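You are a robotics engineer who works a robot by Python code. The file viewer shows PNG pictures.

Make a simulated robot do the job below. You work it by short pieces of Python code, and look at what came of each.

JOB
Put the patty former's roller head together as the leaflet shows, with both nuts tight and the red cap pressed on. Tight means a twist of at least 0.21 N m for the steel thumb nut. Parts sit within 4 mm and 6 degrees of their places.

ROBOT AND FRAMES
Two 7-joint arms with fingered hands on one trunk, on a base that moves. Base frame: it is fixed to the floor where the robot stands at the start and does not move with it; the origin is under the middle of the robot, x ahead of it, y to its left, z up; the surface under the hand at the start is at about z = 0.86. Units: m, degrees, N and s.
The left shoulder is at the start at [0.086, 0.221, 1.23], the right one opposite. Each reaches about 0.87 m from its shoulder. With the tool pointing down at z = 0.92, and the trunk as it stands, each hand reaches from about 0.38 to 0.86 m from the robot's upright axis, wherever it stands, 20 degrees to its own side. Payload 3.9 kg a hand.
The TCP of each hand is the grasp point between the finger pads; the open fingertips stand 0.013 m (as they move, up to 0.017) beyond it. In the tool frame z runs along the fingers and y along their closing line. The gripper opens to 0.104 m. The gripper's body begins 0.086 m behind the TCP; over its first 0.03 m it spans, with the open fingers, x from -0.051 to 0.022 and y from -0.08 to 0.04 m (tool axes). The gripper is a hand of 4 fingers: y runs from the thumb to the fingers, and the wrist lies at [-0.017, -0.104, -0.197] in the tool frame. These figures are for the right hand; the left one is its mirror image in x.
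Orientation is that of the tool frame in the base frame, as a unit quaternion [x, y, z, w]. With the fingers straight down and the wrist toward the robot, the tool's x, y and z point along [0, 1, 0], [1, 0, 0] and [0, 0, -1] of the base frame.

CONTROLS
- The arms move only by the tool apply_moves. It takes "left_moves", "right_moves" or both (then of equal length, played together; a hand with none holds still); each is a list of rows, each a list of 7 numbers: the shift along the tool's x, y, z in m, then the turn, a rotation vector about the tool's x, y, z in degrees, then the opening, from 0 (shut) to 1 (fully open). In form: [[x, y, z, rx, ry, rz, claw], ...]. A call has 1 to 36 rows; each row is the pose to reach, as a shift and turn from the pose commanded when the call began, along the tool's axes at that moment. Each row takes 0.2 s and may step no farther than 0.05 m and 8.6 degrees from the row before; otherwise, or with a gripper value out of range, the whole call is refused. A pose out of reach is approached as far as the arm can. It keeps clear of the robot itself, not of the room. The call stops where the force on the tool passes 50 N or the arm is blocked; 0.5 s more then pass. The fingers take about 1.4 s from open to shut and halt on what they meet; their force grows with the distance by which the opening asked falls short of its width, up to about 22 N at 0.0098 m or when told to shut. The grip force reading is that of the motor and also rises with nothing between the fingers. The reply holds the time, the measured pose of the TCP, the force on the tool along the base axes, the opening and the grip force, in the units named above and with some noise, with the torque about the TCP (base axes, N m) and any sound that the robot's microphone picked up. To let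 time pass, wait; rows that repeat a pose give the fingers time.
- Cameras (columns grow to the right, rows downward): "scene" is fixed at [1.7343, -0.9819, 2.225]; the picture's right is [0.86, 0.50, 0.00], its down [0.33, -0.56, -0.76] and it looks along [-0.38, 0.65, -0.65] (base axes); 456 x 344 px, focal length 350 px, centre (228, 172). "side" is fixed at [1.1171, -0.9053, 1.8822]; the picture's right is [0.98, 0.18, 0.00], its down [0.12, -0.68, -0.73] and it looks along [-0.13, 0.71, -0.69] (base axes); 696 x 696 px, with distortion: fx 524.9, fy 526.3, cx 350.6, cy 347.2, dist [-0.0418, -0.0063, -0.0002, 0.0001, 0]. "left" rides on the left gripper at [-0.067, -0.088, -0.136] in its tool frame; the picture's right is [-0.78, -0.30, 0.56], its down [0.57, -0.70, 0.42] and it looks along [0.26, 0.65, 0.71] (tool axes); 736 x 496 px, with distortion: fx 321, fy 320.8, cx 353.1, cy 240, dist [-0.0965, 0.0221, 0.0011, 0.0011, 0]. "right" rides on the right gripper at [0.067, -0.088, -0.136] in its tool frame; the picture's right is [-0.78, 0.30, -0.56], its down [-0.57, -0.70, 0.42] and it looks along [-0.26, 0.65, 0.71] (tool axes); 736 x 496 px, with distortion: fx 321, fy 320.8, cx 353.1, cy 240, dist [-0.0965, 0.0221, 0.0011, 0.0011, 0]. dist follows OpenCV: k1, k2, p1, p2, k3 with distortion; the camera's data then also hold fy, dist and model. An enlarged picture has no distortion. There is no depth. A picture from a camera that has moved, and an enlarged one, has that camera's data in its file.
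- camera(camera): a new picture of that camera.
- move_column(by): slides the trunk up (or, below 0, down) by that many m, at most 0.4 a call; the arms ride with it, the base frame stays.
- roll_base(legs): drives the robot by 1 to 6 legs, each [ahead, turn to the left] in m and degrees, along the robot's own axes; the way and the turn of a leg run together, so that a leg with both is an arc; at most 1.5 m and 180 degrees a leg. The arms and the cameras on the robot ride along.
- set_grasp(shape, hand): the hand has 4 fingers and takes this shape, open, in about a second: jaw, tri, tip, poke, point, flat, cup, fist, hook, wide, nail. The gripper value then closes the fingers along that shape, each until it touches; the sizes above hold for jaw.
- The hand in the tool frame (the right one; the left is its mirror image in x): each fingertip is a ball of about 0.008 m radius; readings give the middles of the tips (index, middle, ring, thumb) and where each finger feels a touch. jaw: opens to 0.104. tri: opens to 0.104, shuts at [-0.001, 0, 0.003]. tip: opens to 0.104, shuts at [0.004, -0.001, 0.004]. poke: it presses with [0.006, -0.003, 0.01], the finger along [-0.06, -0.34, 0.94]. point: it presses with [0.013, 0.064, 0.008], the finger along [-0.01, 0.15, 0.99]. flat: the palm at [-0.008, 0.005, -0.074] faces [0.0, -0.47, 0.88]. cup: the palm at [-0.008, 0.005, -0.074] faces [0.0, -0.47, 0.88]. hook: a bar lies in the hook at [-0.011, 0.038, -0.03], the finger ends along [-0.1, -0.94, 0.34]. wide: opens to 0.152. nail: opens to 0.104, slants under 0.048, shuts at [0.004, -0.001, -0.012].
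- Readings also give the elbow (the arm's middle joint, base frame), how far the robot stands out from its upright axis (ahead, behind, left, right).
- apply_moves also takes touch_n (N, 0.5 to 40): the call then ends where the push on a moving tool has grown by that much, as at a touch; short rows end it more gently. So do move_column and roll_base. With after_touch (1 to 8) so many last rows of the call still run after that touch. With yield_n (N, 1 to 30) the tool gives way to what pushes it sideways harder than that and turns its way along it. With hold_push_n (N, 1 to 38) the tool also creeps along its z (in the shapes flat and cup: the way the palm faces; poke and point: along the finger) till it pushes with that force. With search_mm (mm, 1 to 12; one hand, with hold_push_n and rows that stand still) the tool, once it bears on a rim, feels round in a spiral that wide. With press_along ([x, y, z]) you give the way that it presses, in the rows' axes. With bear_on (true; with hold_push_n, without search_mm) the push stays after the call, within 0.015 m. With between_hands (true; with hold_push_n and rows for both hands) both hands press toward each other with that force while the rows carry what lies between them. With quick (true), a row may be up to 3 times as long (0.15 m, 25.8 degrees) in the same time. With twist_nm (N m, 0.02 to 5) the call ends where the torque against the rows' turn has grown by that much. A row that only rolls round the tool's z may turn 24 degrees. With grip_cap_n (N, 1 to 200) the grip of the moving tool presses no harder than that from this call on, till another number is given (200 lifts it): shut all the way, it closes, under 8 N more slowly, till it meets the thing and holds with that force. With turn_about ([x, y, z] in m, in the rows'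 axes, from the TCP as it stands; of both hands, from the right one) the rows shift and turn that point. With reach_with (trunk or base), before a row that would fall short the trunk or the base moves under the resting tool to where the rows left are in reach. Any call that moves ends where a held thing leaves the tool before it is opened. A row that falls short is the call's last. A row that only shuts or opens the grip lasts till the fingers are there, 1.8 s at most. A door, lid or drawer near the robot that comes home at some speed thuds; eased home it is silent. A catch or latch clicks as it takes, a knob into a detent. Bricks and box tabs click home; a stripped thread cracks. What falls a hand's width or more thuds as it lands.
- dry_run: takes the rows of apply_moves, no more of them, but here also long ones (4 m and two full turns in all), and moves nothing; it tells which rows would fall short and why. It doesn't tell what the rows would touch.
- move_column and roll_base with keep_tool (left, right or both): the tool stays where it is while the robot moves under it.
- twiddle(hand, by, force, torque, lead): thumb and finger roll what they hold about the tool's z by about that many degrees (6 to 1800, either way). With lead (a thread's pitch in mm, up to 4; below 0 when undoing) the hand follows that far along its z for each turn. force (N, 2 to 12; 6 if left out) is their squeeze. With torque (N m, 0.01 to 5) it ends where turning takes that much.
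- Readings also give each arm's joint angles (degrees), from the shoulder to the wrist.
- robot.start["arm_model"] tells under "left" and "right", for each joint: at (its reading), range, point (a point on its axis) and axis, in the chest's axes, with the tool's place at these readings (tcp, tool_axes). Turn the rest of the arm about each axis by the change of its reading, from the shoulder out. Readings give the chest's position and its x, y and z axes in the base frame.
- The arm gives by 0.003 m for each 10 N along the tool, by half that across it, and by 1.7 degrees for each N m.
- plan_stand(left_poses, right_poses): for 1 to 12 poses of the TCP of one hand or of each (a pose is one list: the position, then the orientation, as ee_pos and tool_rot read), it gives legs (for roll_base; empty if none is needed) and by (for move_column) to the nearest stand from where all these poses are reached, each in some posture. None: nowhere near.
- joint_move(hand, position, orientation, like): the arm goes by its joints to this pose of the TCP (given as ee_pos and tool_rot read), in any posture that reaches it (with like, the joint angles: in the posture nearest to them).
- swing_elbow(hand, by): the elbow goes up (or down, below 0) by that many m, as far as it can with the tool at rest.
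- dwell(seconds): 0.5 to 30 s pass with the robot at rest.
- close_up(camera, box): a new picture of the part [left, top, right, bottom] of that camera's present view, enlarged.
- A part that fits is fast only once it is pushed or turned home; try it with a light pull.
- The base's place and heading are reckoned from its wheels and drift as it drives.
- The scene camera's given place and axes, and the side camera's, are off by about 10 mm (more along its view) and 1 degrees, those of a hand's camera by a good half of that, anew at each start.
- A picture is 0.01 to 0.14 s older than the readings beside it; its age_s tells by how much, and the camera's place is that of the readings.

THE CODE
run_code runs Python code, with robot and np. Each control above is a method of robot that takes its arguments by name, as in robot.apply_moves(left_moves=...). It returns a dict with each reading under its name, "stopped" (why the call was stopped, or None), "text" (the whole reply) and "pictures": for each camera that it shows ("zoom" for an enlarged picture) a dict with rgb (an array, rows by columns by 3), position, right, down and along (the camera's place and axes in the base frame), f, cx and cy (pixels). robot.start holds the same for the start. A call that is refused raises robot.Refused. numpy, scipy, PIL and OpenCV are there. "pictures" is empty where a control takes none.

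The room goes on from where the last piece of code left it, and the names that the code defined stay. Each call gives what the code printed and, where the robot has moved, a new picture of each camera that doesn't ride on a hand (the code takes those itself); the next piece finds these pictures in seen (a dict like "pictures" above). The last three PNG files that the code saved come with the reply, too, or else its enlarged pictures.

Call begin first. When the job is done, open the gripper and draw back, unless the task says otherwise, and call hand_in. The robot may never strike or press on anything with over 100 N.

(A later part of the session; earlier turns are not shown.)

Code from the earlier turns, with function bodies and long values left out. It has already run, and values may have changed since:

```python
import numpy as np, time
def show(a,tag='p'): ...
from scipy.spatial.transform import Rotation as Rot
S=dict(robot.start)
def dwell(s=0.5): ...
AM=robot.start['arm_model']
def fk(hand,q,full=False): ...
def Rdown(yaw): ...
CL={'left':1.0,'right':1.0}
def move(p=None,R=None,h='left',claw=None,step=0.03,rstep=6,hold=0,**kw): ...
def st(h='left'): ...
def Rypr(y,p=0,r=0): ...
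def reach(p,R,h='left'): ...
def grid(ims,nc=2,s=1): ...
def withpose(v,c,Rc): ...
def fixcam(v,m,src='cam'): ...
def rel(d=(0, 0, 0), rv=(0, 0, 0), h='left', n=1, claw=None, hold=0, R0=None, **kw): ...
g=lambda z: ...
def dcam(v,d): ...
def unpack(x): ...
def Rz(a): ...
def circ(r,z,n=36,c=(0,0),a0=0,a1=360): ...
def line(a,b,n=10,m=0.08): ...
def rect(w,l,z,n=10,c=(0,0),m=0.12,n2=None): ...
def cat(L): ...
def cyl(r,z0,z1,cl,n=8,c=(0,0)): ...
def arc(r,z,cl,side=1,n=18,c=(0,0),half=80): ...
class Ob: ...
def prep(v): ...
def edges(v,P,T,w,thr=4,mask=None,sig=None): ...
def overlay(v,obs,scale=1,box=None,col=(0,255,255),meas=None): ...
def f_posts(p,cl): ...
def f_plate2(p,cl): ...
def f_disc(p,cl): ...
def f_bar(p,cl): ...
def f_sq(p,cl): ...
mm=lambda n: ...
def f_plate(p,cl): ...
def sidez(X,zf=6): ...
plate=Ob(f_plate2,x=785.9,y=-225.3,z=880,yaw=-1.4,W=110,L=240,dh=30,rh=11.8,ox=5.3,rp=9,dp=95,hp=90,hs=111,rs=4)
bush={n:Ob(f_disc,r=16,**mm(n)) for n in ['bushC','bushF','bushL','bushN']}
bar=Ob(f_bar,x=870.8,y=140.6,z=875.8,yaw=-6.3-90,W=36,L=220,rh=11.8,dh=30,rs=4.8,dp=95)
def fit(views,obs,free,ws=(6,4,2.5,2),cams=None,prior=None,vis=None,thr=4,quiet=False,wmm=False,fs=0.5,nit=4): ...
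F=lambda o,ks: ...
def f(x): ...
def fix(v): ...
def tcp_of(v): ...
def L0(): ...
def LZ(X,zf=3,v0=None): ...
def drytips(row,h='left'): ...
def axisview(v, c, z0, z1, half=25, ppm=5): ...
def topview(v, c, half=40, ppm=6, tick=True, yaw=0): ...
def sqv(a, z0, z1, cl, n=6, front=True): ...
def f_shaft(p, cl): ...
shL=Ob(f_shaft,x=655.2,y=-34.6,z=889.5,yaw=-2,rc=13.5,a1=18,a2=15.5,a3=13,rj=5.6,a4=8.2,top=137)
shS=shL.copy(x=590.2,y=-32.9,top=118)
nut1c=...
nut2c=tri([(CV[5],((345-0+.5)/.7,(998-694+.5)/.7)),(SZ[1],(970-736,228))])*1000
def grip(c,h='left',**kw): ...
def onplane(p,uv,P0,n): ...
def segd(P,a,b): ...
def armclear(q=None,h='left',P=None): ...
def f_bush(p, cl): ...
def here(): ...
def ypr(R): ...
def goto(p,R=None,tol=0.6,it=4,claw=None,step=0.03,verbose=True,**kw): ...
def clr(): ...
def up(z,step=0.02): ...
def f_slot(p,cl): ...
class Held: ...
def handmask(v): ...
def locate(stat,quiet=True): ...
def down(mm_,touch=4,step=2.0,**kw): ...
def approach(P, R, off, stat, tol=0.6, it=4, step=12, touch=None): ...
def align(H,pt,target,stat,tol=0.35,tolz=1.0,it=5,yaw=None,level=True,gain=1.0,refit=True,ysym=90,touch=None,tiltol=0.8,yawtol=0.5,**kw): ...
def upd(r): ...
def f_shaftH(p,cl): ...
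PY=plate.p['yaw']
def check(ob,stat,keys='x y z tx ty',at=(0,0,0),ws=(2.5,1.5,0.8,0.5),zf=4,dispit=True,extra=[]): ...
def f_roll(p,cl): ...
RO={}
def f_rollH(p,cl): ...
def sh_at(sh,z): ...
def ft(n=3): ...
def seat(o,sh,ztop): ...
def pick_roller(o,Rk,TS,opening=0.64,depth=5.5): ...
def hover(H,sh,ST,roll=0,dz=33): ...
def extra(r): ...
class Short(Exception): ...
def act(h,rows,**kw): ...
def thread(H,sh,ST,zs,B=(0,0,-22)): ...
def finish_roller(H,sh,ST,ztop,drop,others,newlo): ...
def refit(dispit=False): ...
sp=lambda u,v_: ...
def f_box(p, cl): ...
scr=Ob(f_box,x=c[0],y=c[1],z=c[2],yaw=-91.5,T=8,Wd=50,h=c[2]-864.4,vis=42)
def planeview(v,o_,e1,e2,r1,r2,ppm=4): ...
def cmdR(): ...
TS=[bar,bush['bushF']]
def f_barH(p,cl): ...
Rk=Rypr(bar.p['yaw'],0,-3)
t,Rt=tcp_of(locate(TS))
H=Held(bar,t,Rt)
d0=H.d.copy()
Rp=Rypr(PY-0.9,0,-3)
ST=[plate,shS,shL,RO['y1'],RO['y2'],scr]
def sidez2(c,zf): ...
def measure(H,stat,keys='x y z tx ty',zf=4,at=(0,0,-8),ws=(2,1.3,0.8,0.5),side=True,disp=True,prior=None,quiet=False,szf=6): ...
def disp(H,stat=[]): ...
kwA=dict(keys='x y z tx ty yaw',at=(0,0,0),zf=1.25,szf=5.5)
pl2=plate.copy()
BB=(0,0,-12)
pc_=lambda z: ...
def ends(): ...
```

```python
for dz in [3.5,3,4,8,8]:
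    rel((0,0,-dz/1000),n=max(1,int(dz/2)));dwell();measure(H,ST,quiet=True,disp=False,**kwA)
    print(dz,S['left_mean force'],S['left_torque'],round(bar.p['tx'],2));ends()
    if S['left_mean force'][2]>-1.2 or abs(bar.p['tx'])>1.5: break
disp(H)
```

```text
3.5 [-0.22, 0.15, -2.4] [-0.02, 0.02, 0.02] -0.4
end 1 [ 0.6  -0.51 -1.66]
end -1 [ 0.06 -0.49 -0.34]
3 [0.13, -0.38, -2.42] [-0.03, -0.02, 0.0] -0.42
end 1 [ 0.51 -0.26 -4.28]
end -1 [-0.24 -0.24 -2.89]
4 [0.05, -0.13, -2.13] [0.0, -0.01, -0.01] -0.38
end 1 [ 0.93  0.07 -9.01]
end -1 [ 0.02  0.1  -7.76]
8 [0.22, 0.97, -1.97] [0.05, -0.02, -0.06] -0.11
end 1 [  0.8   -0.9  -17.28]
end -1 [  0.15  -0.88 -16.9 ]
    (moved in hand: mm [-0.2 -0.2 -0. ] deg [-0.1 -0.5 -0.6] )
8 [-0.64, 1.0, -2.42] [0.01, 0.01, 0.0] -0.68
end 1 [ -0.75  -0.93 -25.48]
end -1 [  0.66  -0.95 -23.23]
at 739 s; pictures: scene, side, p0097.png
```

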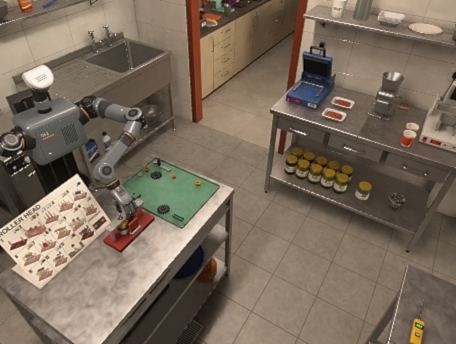

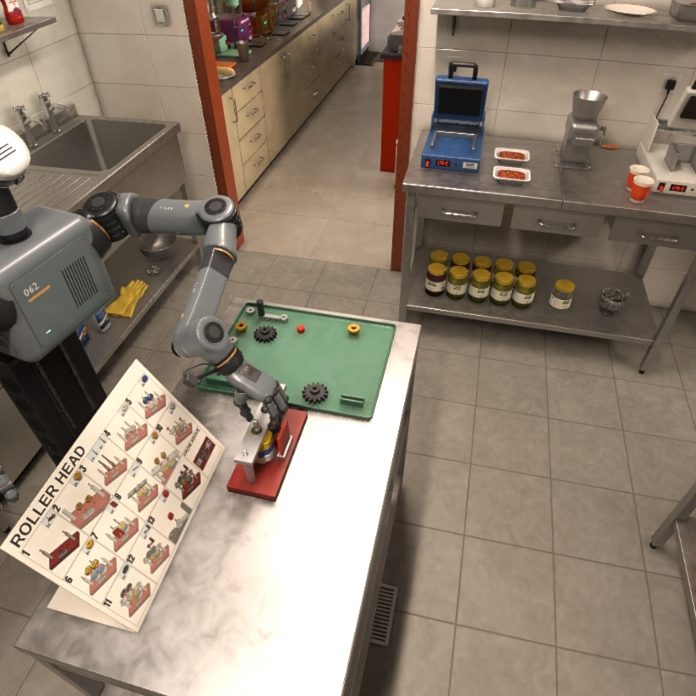

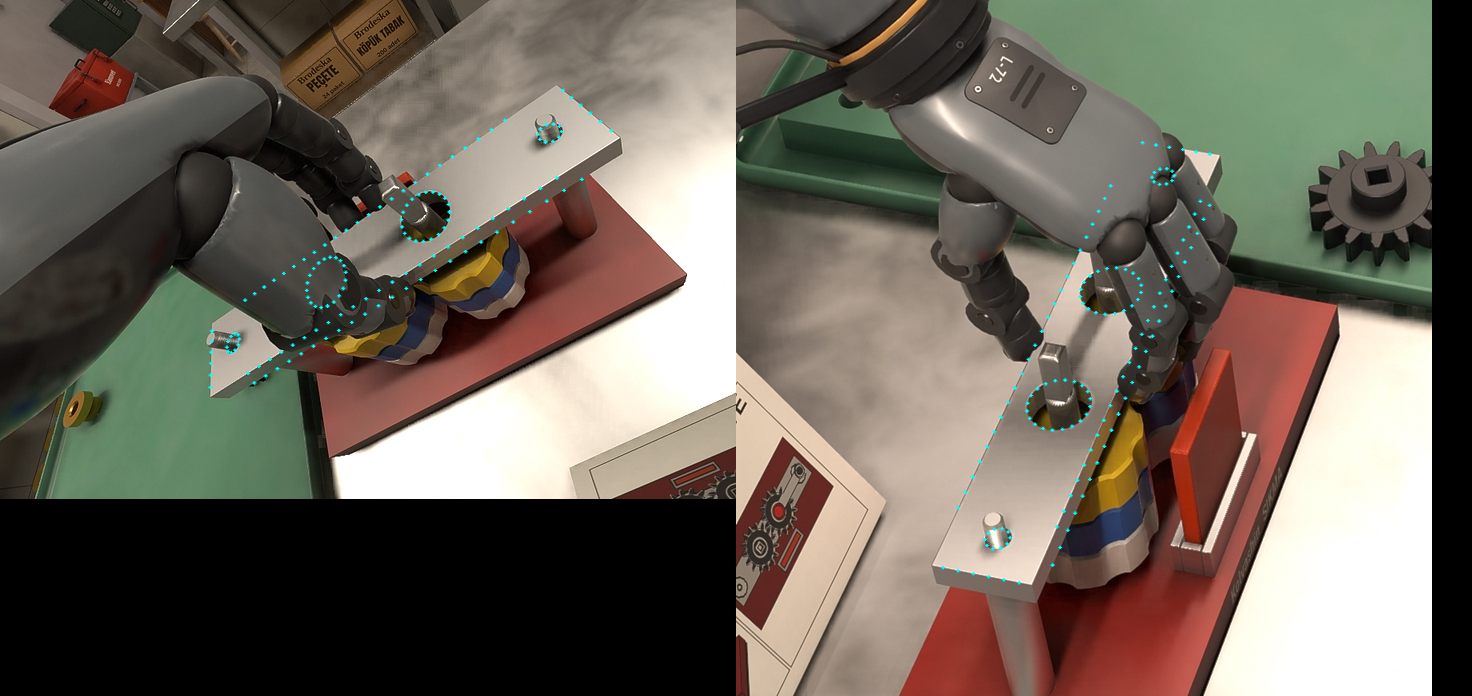

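```python
rel((0,0.0009,-0.003),n=2);dwell();print(S['left_mean force'])
grip(0.46);dwell();rel((0,0,0.1),n=8);dwell()
bar.p.update(x=plate.p['x'],y=plate.p['y'],z=978.4,tx=0,ty=0,yaw=PY)
v=locate([plate,scr]);vs=[LZ(bar.w((0,0,0)),1.5,v),sidez(bar.w((0,0,0)))]
fit(vs,[bar],F(bar,'x y z tx ty yaw'),ws=(2,1.2,0.7,0.5),wmm=True,fs=0.7);ends()
for sh in (shS,shL):
    sh.p.update(lo=90);fit(vs,[sh],F(sh,'x y yaw'),ws=(1.5,1,0.6),wmm=True,prior=dict(x=2,y=2,yaw=4),fs=0.7)
print(bar.w((0,-30,0)),bar.w((0,30,0)))
show(grid([overlay(w,[bar,shS,shL]) for w in vs],2))
```

```text
[0.11, -0.07, -2.36]
x=785.38(0.03) y=-225.25(0.06) z=977.89(0.07) tx=0.08(0.05) ty=0.33(0.23) yaw=-1.50(0.03)
  med px 0.24 [(0, 126, 144), (1, 109, 144)]
end 1 [ -0.9   0.3 -27.4]
end -1 [ -0.64   0.3  -27.64]
x=786.04(0.07) y=-254.63(0.08) yaw=89.42(0.86)
  med px 0.19 [(0, 24, 27), (1, 23, 27)]
x=786.49(0.09) y=-196.19(0.14) yaw=90.66(1.17)
  med px 0.14 [(0, 7, 27), (1, 18, 27)]
[ 784.5954 -255.2391  977.8493] [ 786.1691 -195.2598  977.9254]
at 745 s; pictures: scene, side, p0098.png
```

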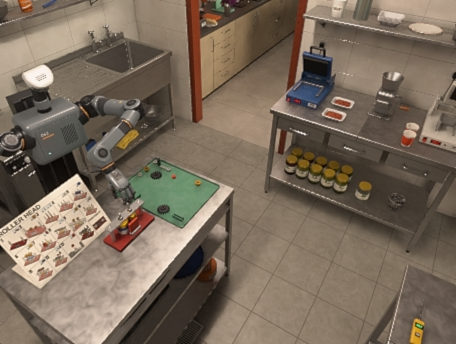

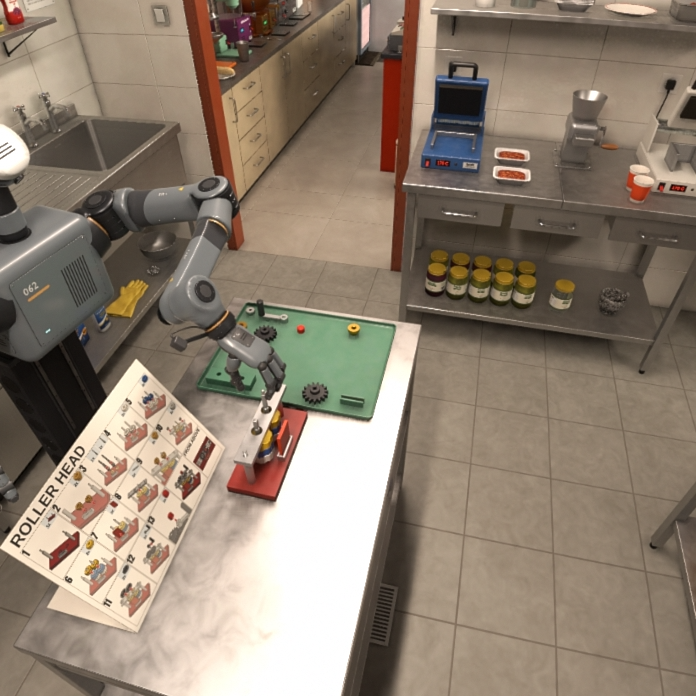

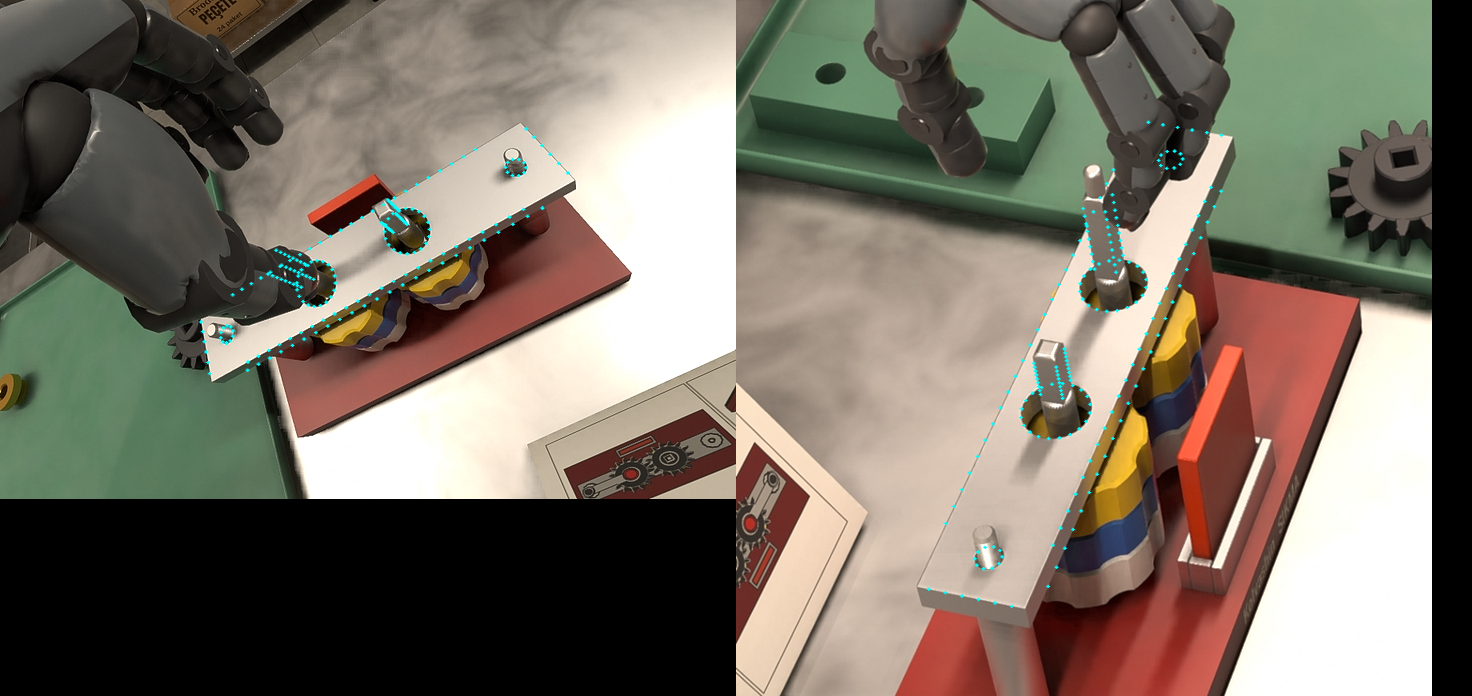

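```python
up(1100);upd(robot.set_grasp(shape='tri',hand='left'));CL['left']=1.0
def f_gear(p,cl):
    # origin: top of the hub; a tooth points along +x
    L=[circ(p['rh'],-0.4,24),rect(p['a'],p['a'],0,5,m=0.15),arc(p['rr'],-p['hh'],cl,-1,0+10,half=60)]
    L=L[:2]
    for k in range(15):
        R=Rz(24*k)
        for s_ in (1,-1):
            P,T=line((25,s_*p['w1'],-p['hh']),(32.3,s_*p['w2'],-p['hh']),3,0.12);L.append((P@R.T,T@R.T))
    return L
def pick_bush(b,Rk,TS,pre=None):
    if pre is None: move(np.r_[b.w((0,0,0))[:2]/1000,1.07],Rk)
    grip(0.44);move(b.w((0,0,50))/1000,Rk);dwell()
    approach(b.w((0,0,12)),Rk,(1.5,0.3,3.6),TS,tol=1.2,it=2)
    t,Rt=approach(b.w((0,0,-3.9)),Rk,(1.5,0.3,3.6),TS,tol=0.7,touch=3.5,step=6)
    H=Held(b,t,Rt);print(H.d)
    if abs(H.d[2]+0.3)>1.5 or np.linalg.norm(H.d[:2])>3.5: print('not in place');return None
    grip(0.0,grip_cap_n=8);dwell();print(S['left_gripper_width'],S['left_grasp_force'],S.get('left_touch'))
    rel((0,0,0.02),n=3);dwell();print(S['left_mean force']);return H
b=bush['bushF'];Rk=Rypr(-10,0,0)
H=pick_bush(b,Rk,[b])
ST=[plate,bar,scr]
if H:
    up(1090);move(np.r_[shS.w((0,0,0))[:2]/1000,1.09],Rdown(PY),step=0.025);move(np.r_[shS.w((0,0,0))[:2]/1000,1.05],Rdown(PY));dwell()
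    measure(H,ST);print(H.d)
    print('bush length check');show(axisview(H.vs[1],b.w((0,0,0)),b.p['z']-45,b.p['z']+20,25,7))
```

```text
approach err [ 0.67  0.47 -0.71] [-10.1   0.   -0. ] F [-0.04, 0.16, -0.43] n 2
approach err [0.31 0.   0.06] [-10.1  -0.   -0.1] F [-0.33, -0.03, 0.1] n 2
[ 1.5594  0.603  -0.3592]
0.0233 8.1 [[-0.0058, 0.0128, 0.0038], [0.0099, 0.0138, 0.0039], None, [0.0013, -0.0165, 0.0033]]
[-0.03, -0.25, -0.66]
x=786.06(0.05) y=-252.84(0.05) z=1046.79(0.08) tx=1.33(0.23) ty=0.10(0.26)
  med px 0.67 [(0, 38, 88), (1, 44, 88)]
    (moved in hand: mm [ 1.7 -1.5  0.7] deg [0.2 1.2 0. ] )
[ 3.2549 -0.9022  0.3747]
bush length check
at 772 s; pictures: scene, side, p0099.png, p0100.png
```

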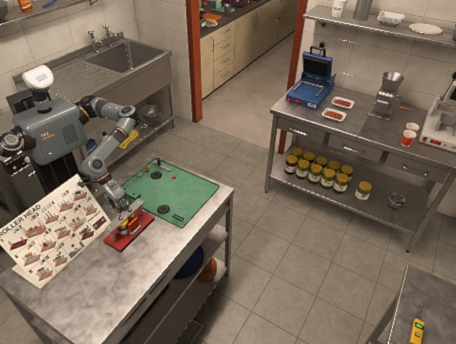

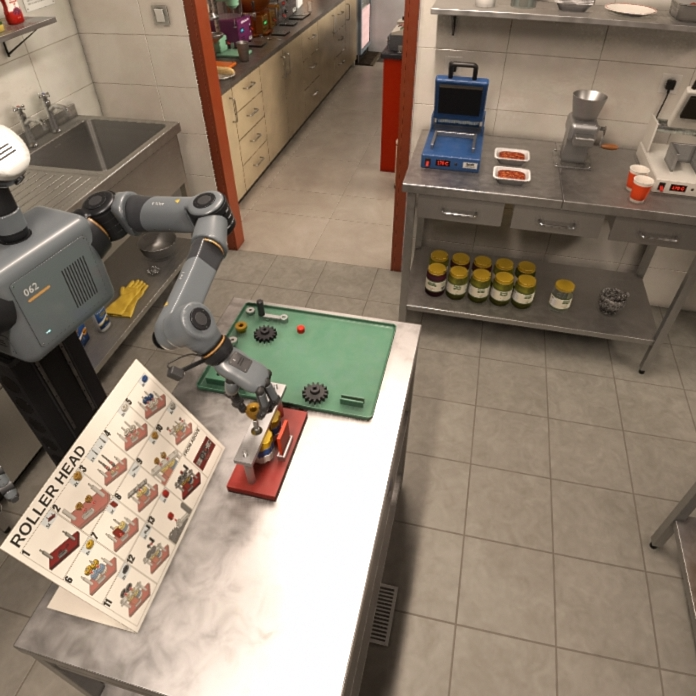

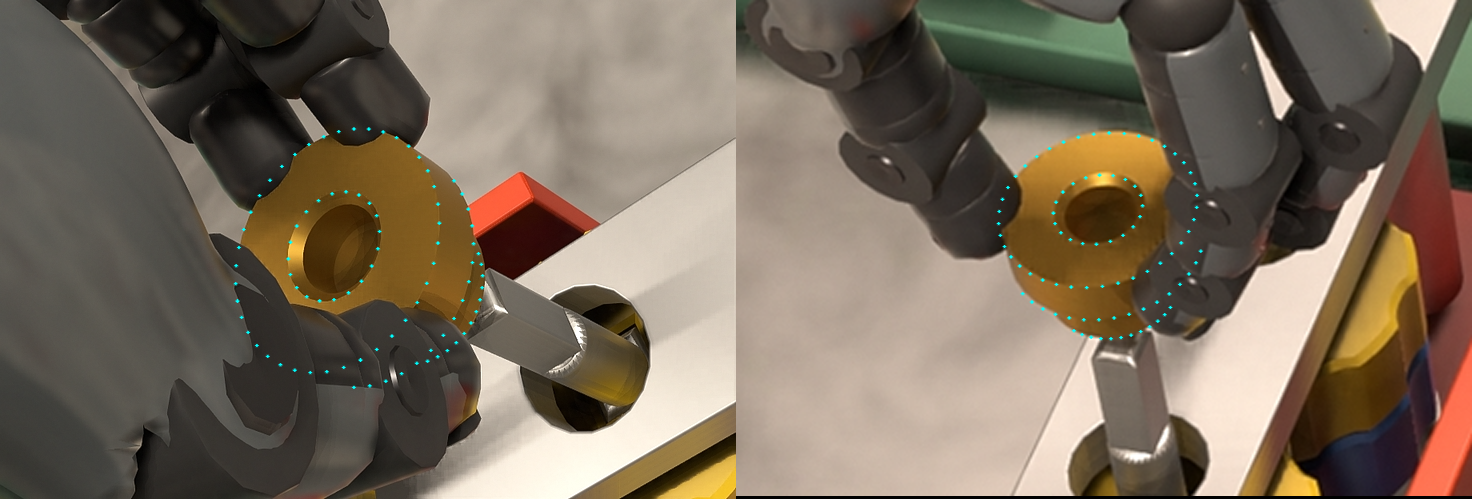

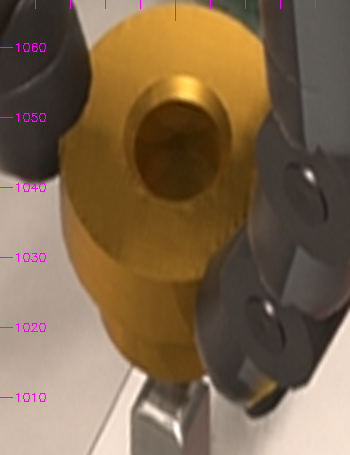

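```python
measure(H,ST);B2=(0,0,-22)
e=align(H,B2,sh_at(shS,1016),ST,tol=0.45,tolz=1,it=5,gain=0.9,tiltol=1.2)
disp(H,[shS])
```

```text
x=785.91(0.05) y=-252.91(0.05) z=1047.01(0.08) tx=1.46(0.22) ty=0.23(0.25)
  med px 0.52 [(0, 38, 88), (1, 39, 88)]
  0 err [ 0.31 -2.22 -9.02] rot [-1.49 -0.26  0.  ] F [-0.15, -0.28, -0.77]
  1 err [-0.45 -0.5  -1.48] rot [0.13 0.15 0.  ] F [-0.27, -0.49, -0.95]
  2 err [0.23 0.14 0.04] rot [0.44 0.34 0.  ] F [-0.1, 0.07, -0.86]
at 774 s; pictures: scene, side, p0101.png, p0102.png
```

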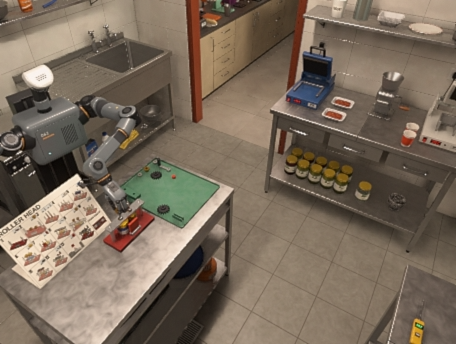

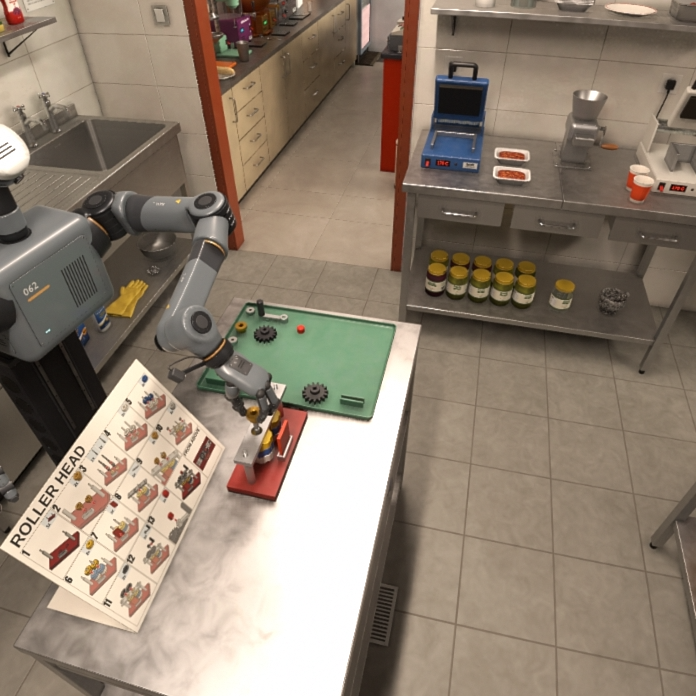

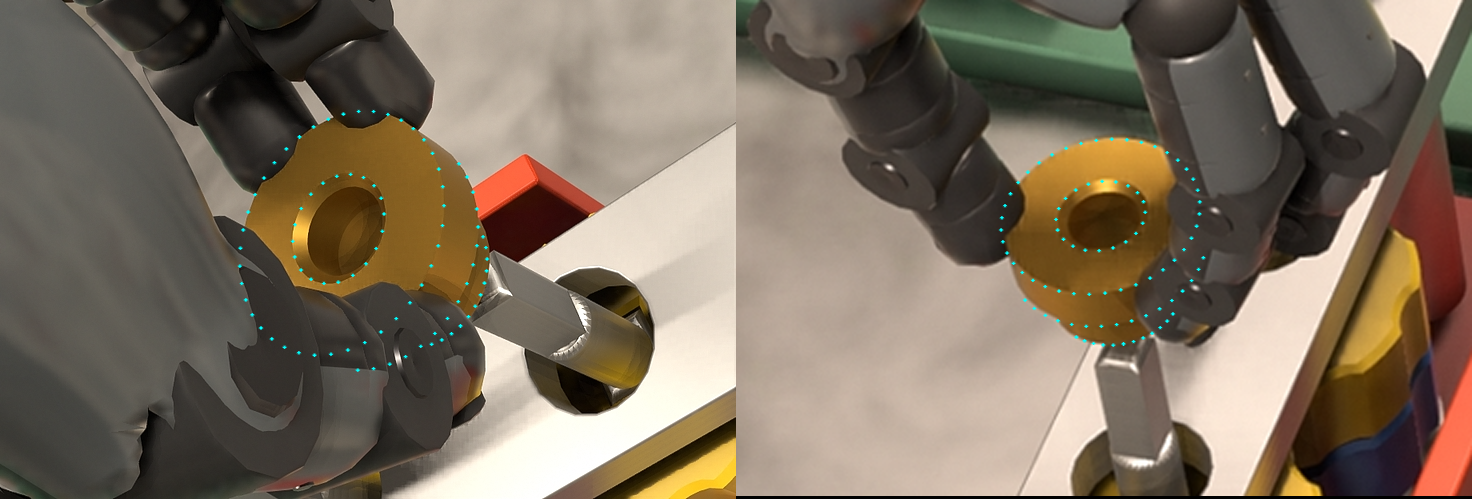

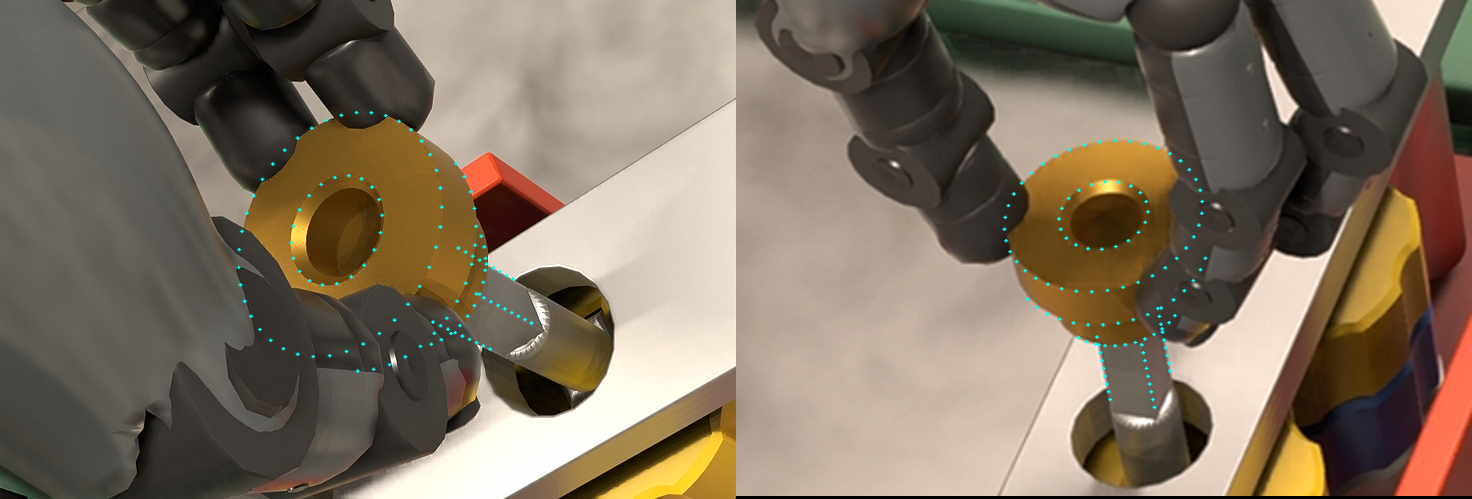

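```python
def creep(H,pt,target,steps,stat,fmax=2.2,gain=0.7,base=None,**kw):
    # target(z)->xy ; steps: list of mm
    base=np.array(S['left_mean force']) if base is None else np.array(base)
    for dz in steps:
        q=H.ob.w(pt);e=np.array(target(q[2]-dz))[:2]-q[:2]
        rel(np.r_[gain*e,-dz]/1000,n=max(1,int(np.ceil(dz/2.5))));dwell();measure(H,stat,quiet=True,disp=False,**kw)
        q=H.ob.w(pt);Fm=np.array(S['left_mean force'])-base
        print(f'  z {q[2]:.1f} off',(q[:2]-np.array(target(q[2]))[:2]).round(2),'tilt',np.round([H.ob.p['tx'],H.ob.p['ty']],1),'yaw %.1f'%H.ob.p['yaw'],'dF',Fm.round(1))
        if Fm[2]>fmax or np.linalg.norm(Fm[:2])>fmax+1.5: return False
    return True
def tgt(sh,hy):
    a=sh.w((0,0,100))[:2];c=bar.w((0,hy,0))[:2]
    return lambda z: a+(c-a)*np.clip((1000-z)/16,0,1)*0.8
ok=creep(H,B2,tgt(shS,-30),[3,3,4,8,8,5,3,3,3,3,3],ST)
disp(H,[bar])
```

```text
z 1013.6 off [0.11 0.48] tilt [-0.5 -0.5] yaw 8.3 dF [0.1 0.1 0.1]
  z 1011.9 off [-0.45 -0.03] tilt [-0.6 -0.4] yaw 8.3 dF [ 0.  -0.4  0. ]
  z 1007.3 off [-0.39 -0.82] tilt [-0.3 -0.6] yaw 8.3 dF [ 0.4  0.  -0. ]
  z 1000.2 off [0.56 0.2 ] tilt [-0.5 -0.3] yaw 8.4 dF [-0.3  0.1 -0.1]
  z 991.3 off [0.52 0.44] tilt [-0.8 -0.5] yaw 8.4 dF [ 0.2 -0.  -0.2]
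    (moved in hand: mm [0.7 0.7 0.3] deg [ 1.2 -1.3 -0. ] )
  z 986.0 off [ 0.87 -0.1 ] tilt [-2.1  0.8] yaw 8.3 dF [ 0.  -0.4  0. ]
    (moved in hand: mm [-0.3 -0.1 -0. ] deg [-0.6  0.5  0. ] )
  z 983.2 off [ 0.34 -0.07] tilt [-1.5  0.1] yaw 8.4 dF [ 0.3  0.1 -0. ]
  z 979.7 off [ 0.27 -0.52] tilt [-2.2  0.1] yaw 8.3 dF [-0.   0.  -0.4]
  z 977.4 off [-0.25 -0.46] tilt [-1.7  0.1] yaw 8.3 dF [-0.1 -0.  -0.4]
  z 974.6 off [0.47 0.1 ] tilt [-2.3  0.1] yaw 8.4 dF [-0.8 -0.4  0.2]
    (moved in hand: mm [-0.4  0.1 -0.3] deg [-1.3  2.6  0. ] )
  z 972.4 off [1.12 0.38] tilt [ 0.2 -1.3] yaw 8.4 dF [-0.8  0.2  0.3]
at 788 s; pictures: scene, side, p0103.png
```

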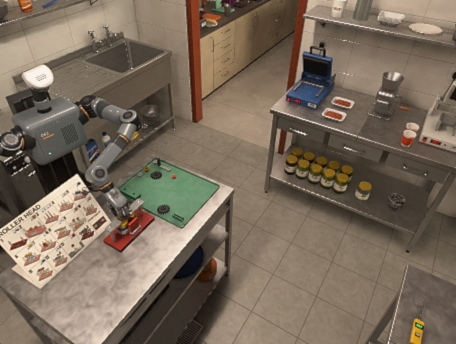

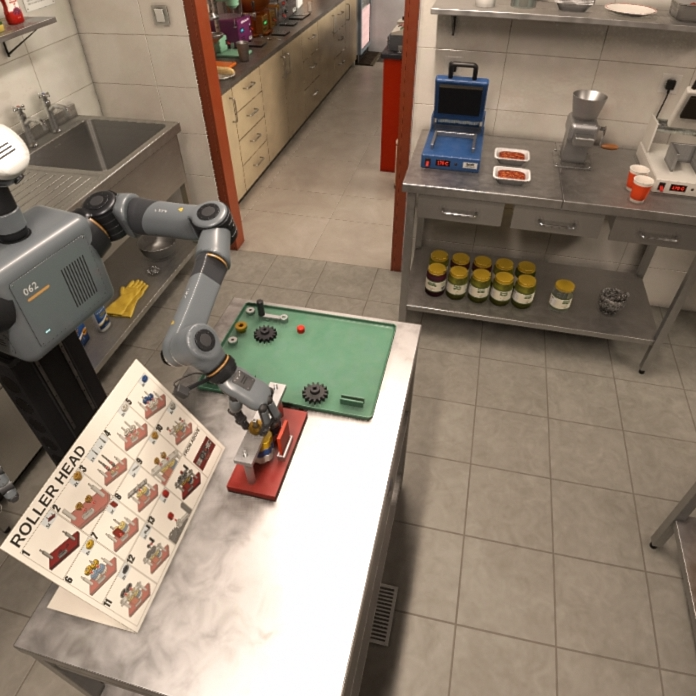

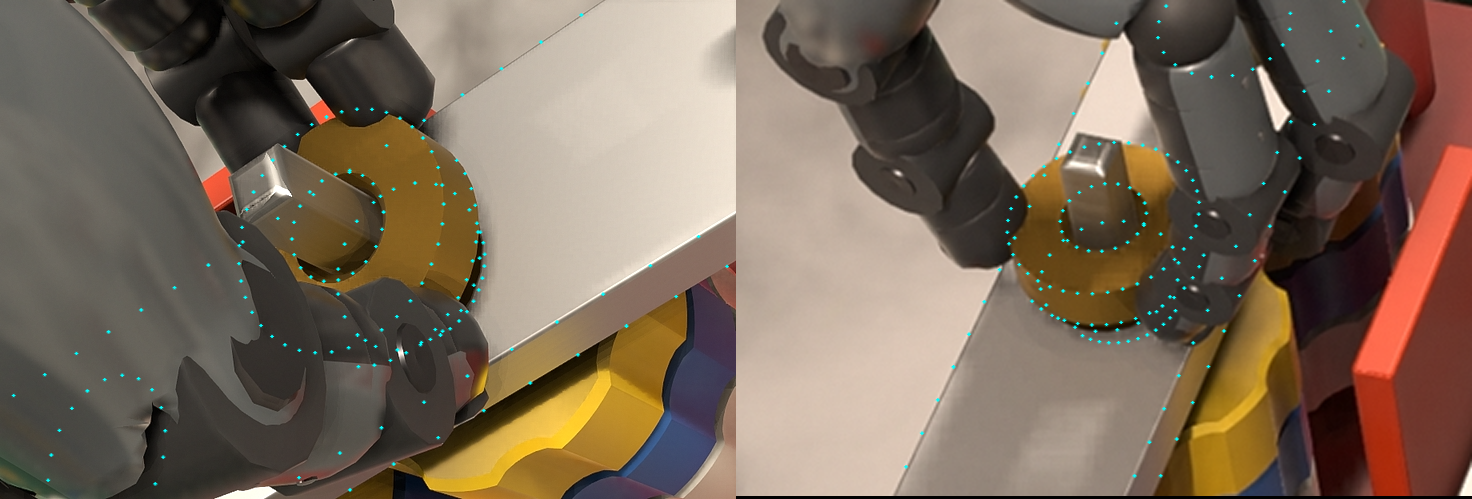

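```python
rel((-0.0005,0,-0.003),n=2);dwell();print(S['left_mean force'])
grip(0.36);dwell();rel((0,0,0.05),n=5);dwell()
uM=b;q=bar.w((0,-30,9));uM.p.update(x=q[0],y=q[1],z=q[2],tx=0,ty=0,stem=0)
check(uM,ST);print(uM.w((0,0,0))-bar.w((0,-30,0)))
```

```text
[-0.41, -0.31, -0.96]
x=785.07(0.03) y=-254.53(0.04) z=986.64(0.07) tx=0.02(0.30) ty=-0.20(0.23)
  med px 0.46 [(0, 54, 76), (1, 59, 76)]
[0.476  0.7071 8.7915]
at 793 s; pictures: scene, side, p0104.png
```

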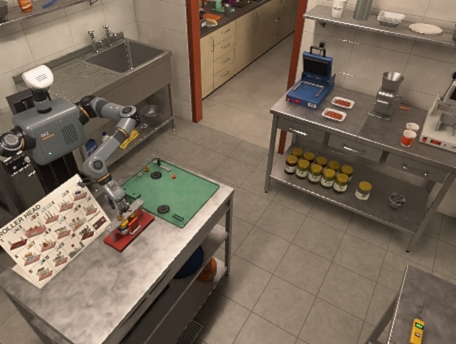

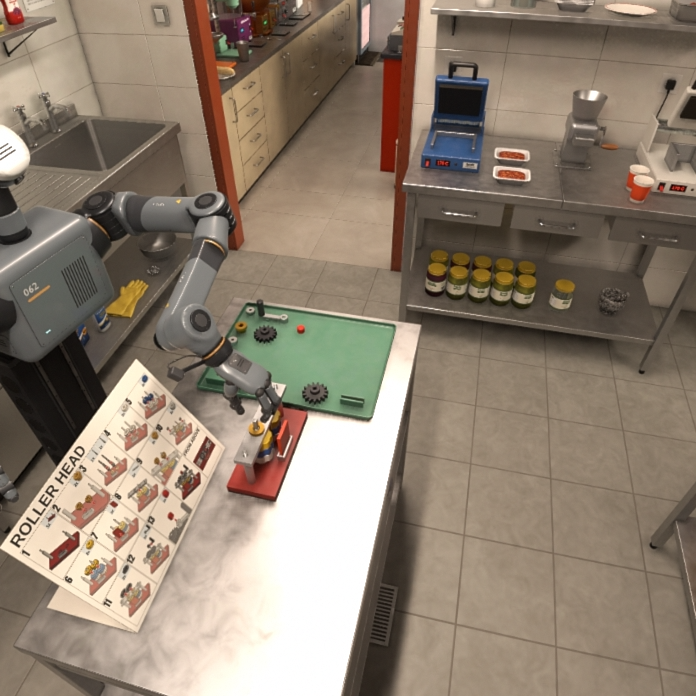

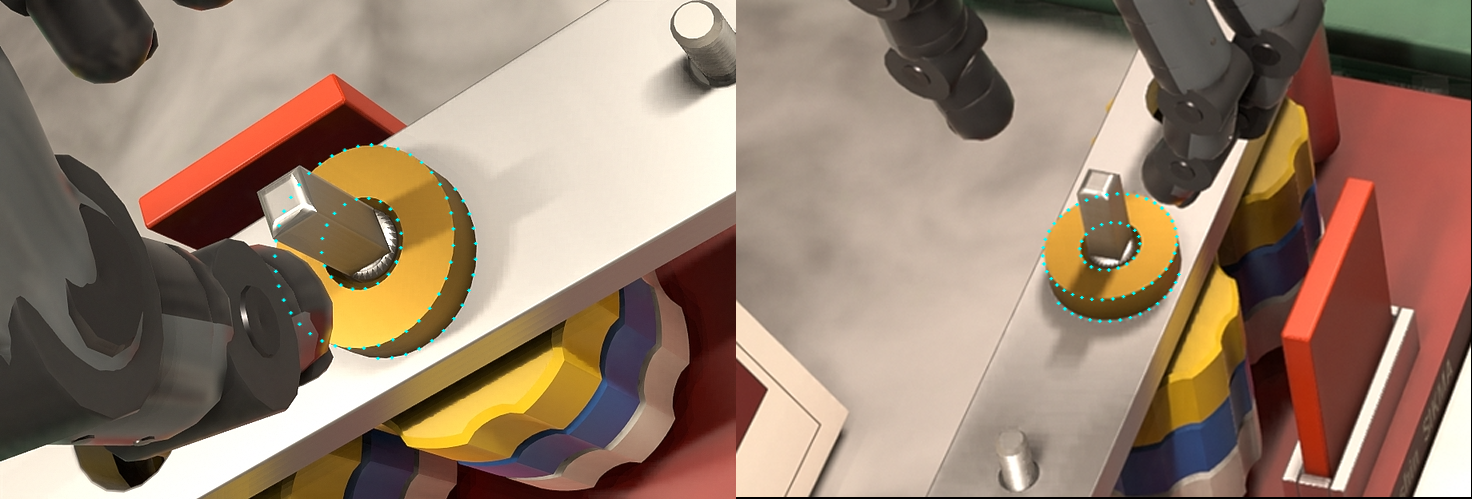

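```python
def wdist(p,R):
    Rc=np.array(S['chest axes']).T;sh=np.array(S['chest position'])+Rc@[0.0862,0.2206,0.008]
    w=np.array(p)+R@[0.0168,-0.1044,-0.1966];return np.linalg.norm(w-sh)
for q4 in (130,135,138,141,144):
    q=np.array(AM['left']['at']);q[3]=q4;t_,R_,J=fk('left',q,True);print(q4,np.linalg.norm(J[5]-J[1]).round(3))
for nm,P in [('bushN',(579,162)),('nut1',(573,107)),('nut2',(578,241)),('g2',(653,156)),('crank',(650,230))]:
    print(nm,[(y,[round(wdist(np.r_[np.array(P)/1000,z],Rdown(y)),3) for z in (0.88,0.95)]) for y in (-30,-60,-90,-110)])
```

```text
130 0.374
135 0.351
138 0.337
141 0.323
144 0.308
bushN [(-30, [np.float64(0.273), np.float64(0.242)]), (-60, [np.float64(0.32), np.float64(0.294)]), (-90, [np.float64(0.366), np.float64(0.343)]), (-110, [np.float64(0.39), np.float64(0.369)])]
nut1 [(-30, [np.float64(0.251), np.float64(0.217)]), (-60, [np.float64(0.295), np.float64(0.266)]), (-90, [np.float64(0.342), np.float64(0.317)]), (-110, [np.float64(0.369), np.float64(0.346)])]
nut2 [(-30, [np.float64(0.314), np.float64(0.287)]), (-60, [np.float64(0.362), np.float64(0.34)]), (-90, [np.float64(0.404), np.float64(0.384)]), (-110, [np.float64(0.424), np.float64(0.404)])]
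g2 [(-30, [np.float64(0.329), np.float64(0.304)]), (-60, [np.float64(0.377), np.float64(0.356)]), (-90, [np.float64(0.426), np.float64(0.407)]), (-110, [np.float64(0.453), np.float64(0.435)])]
crank [(-30, [np.float64(0.358), np.float64(0.335)]), (-60, [np.float64(0.408), np.float64(0.388)]), (-90, [np.float64(0.454), np.float64(0.436)]), (-110, [np.float64(0.477), np.float64(0.46)])]
at 793 s; pictures: none, as the robot has not moved
```

```python
up(1080);move(np.array([0.76,0.0,1.08]),Rdown(-40));move(np.array([0.72,0.14,0.97]),Rdown(-65))
r=upd(robot.move_column(by=0.1));print(extra(r),S['chest position']);st()
b=bush['bushN'];Rk=Rypr(-65,0,0)
for p in [(0.64,0.16,1.0),(0.585,0.162,0.965)]: print(wdist(p,Rk),reach(np.array(p),Rk)[0])
move(np.array([0.64,0.16,1.0]),Rk);dwell();st();print(S['left_elbow'])
v=locate([b]);show(v['rgb'])
```

```text
[] [0.1707, -0.0828, 1.316]
left p [0.7186 0.1384 1.0709] ypr [-64.71   0.05  -0.22] F [-0.9, -0.8, 0.2] T [0.0, 0.01, 0.03] w 0.0382 g 0.0 q [70.5, 104.4, -83.6, 120.0, 121.4, -38.3, -38.7]
0.36762626788139546 True
0.3383403734153604 True
left p [0.6386 0.1603 1.0012] ypr [-65.29   0.14  -0.09] F [-0.7, 0.1, -0.2] T [0.03, 0.01, -0.01] w 0.0382 g 0.0 q [61.1, 111.8, -89.5, 130.8, 119.0, -25.6, -46.0]
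[0.3593, 0.3858, 1.4125]
at 802 s; pictures: scene, side, p0105.png
```

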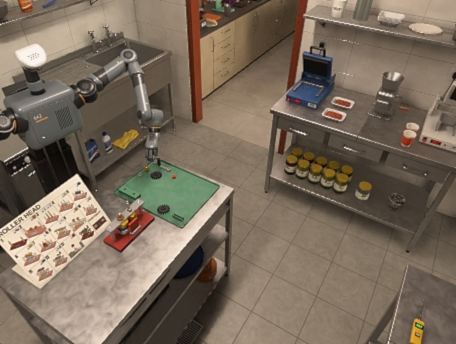

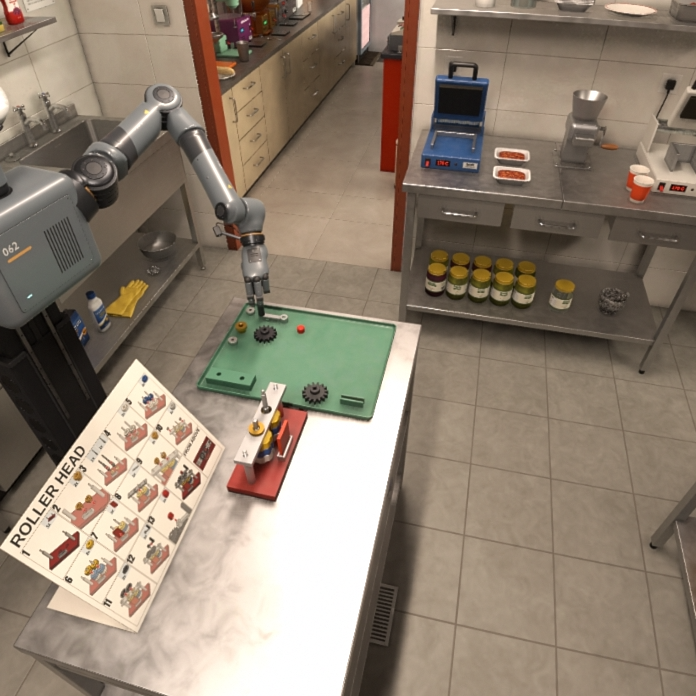

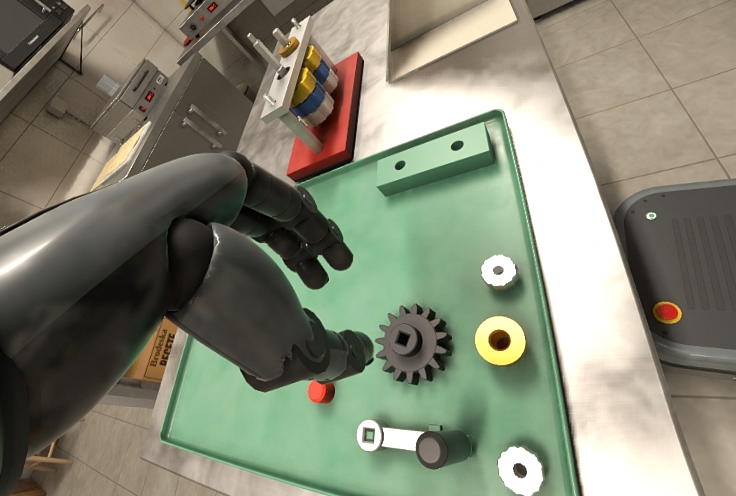

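```python
v=locate([b,plate]);VN=dict(nut1=LZ(nut1c,6,v),nut2=LZ(nut2c,6,v),g2=LZ((653.5,155.8,880),4,v),crank=LZ((655,230,890),3,v),cap=LZ((747.8,195.7,875),6,v))
VNs=dict(a=sidez((620,190,880),6),b=sidez((720,200,880),6),c=sidez((850,-35,880),6))
show(grid([VN[k]['rgb'] for k in ('nut1','nut2','g2','crank')],2))
move(np.array([0.585,0.162,0.965]),Rk)
H=pick_bush(b,Rk,[b,plate],pre=True)
if H:
    rel((0,0,0.04),n=3);move(np.array([0.70,0.12,1.02]),Rypr(-55));move(np.array([0.77,-0.02,1.09]),Rypr(-20))
    move(np.r_[shL.w((0,0,0))[:2]/1000,1.09],Rdown(PY),step=0.025);move(np.r_[shL.w((0,0,0))[:2]/1000,1.075],Rdown(PY));dwell();st()
    ST=[plate,bar,scr,uM]
    measure(H,ST,disp=False);measure(H,ST);print(H.d)
```

```text
approach err [ 0.64 -0.62 -0.04] [-65.1   0.3   0.3] F [0.14, 0.18, -0.08] n 2
approach err [ 0.21 -0.19  0.47] [-64.6   0.2  -0.3] F [0.47, -0.03, -0.11] n 1
[ 1.6009  0.5669 -0.7811]
0.0278 6.3 [[-0.0081, 0.0149, 0.0047], [0.0076, 0.0153, 0.0044], None, [-0.0014, -0.0151, 0.004]]
[0.07, 0.29, -1.1]
left p [ 0.7859 -0.1944  1.0746] ypr [-1.78 -0.32  0.17] F [-0.5, 0.1, -0.1] T [0.0, 0.03, -0.02] w 0.0256 g 8.4 q [78.3, 41.5, -82.7, 101.8, 45.8, -77.7, 94.0]
x=786.55(0.05) y=-193.26(0.05) z=1073.53(0.07) tx=-0.11(0.23) ty=-0.86(0.23)
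  med px 0.54 [(0, 40, 88), (1, 52, 88)]
    (moved in hand: mm [-0.5  0.4  0.4] deg [-0.3 -0.5  0. ] )
x=786.49(0.05) y=-193.29(0.05) z=1073.58(0.07) tx=-0.22(0.23) ty=-0.71(0.22)
  med px 0.61 [(0, 40, 88), (1, 51, 88)]
[ 1.0884  0.8598 -0.4355]
at 820 s; pictures: scene, side, p0106.png, p0107.png
```

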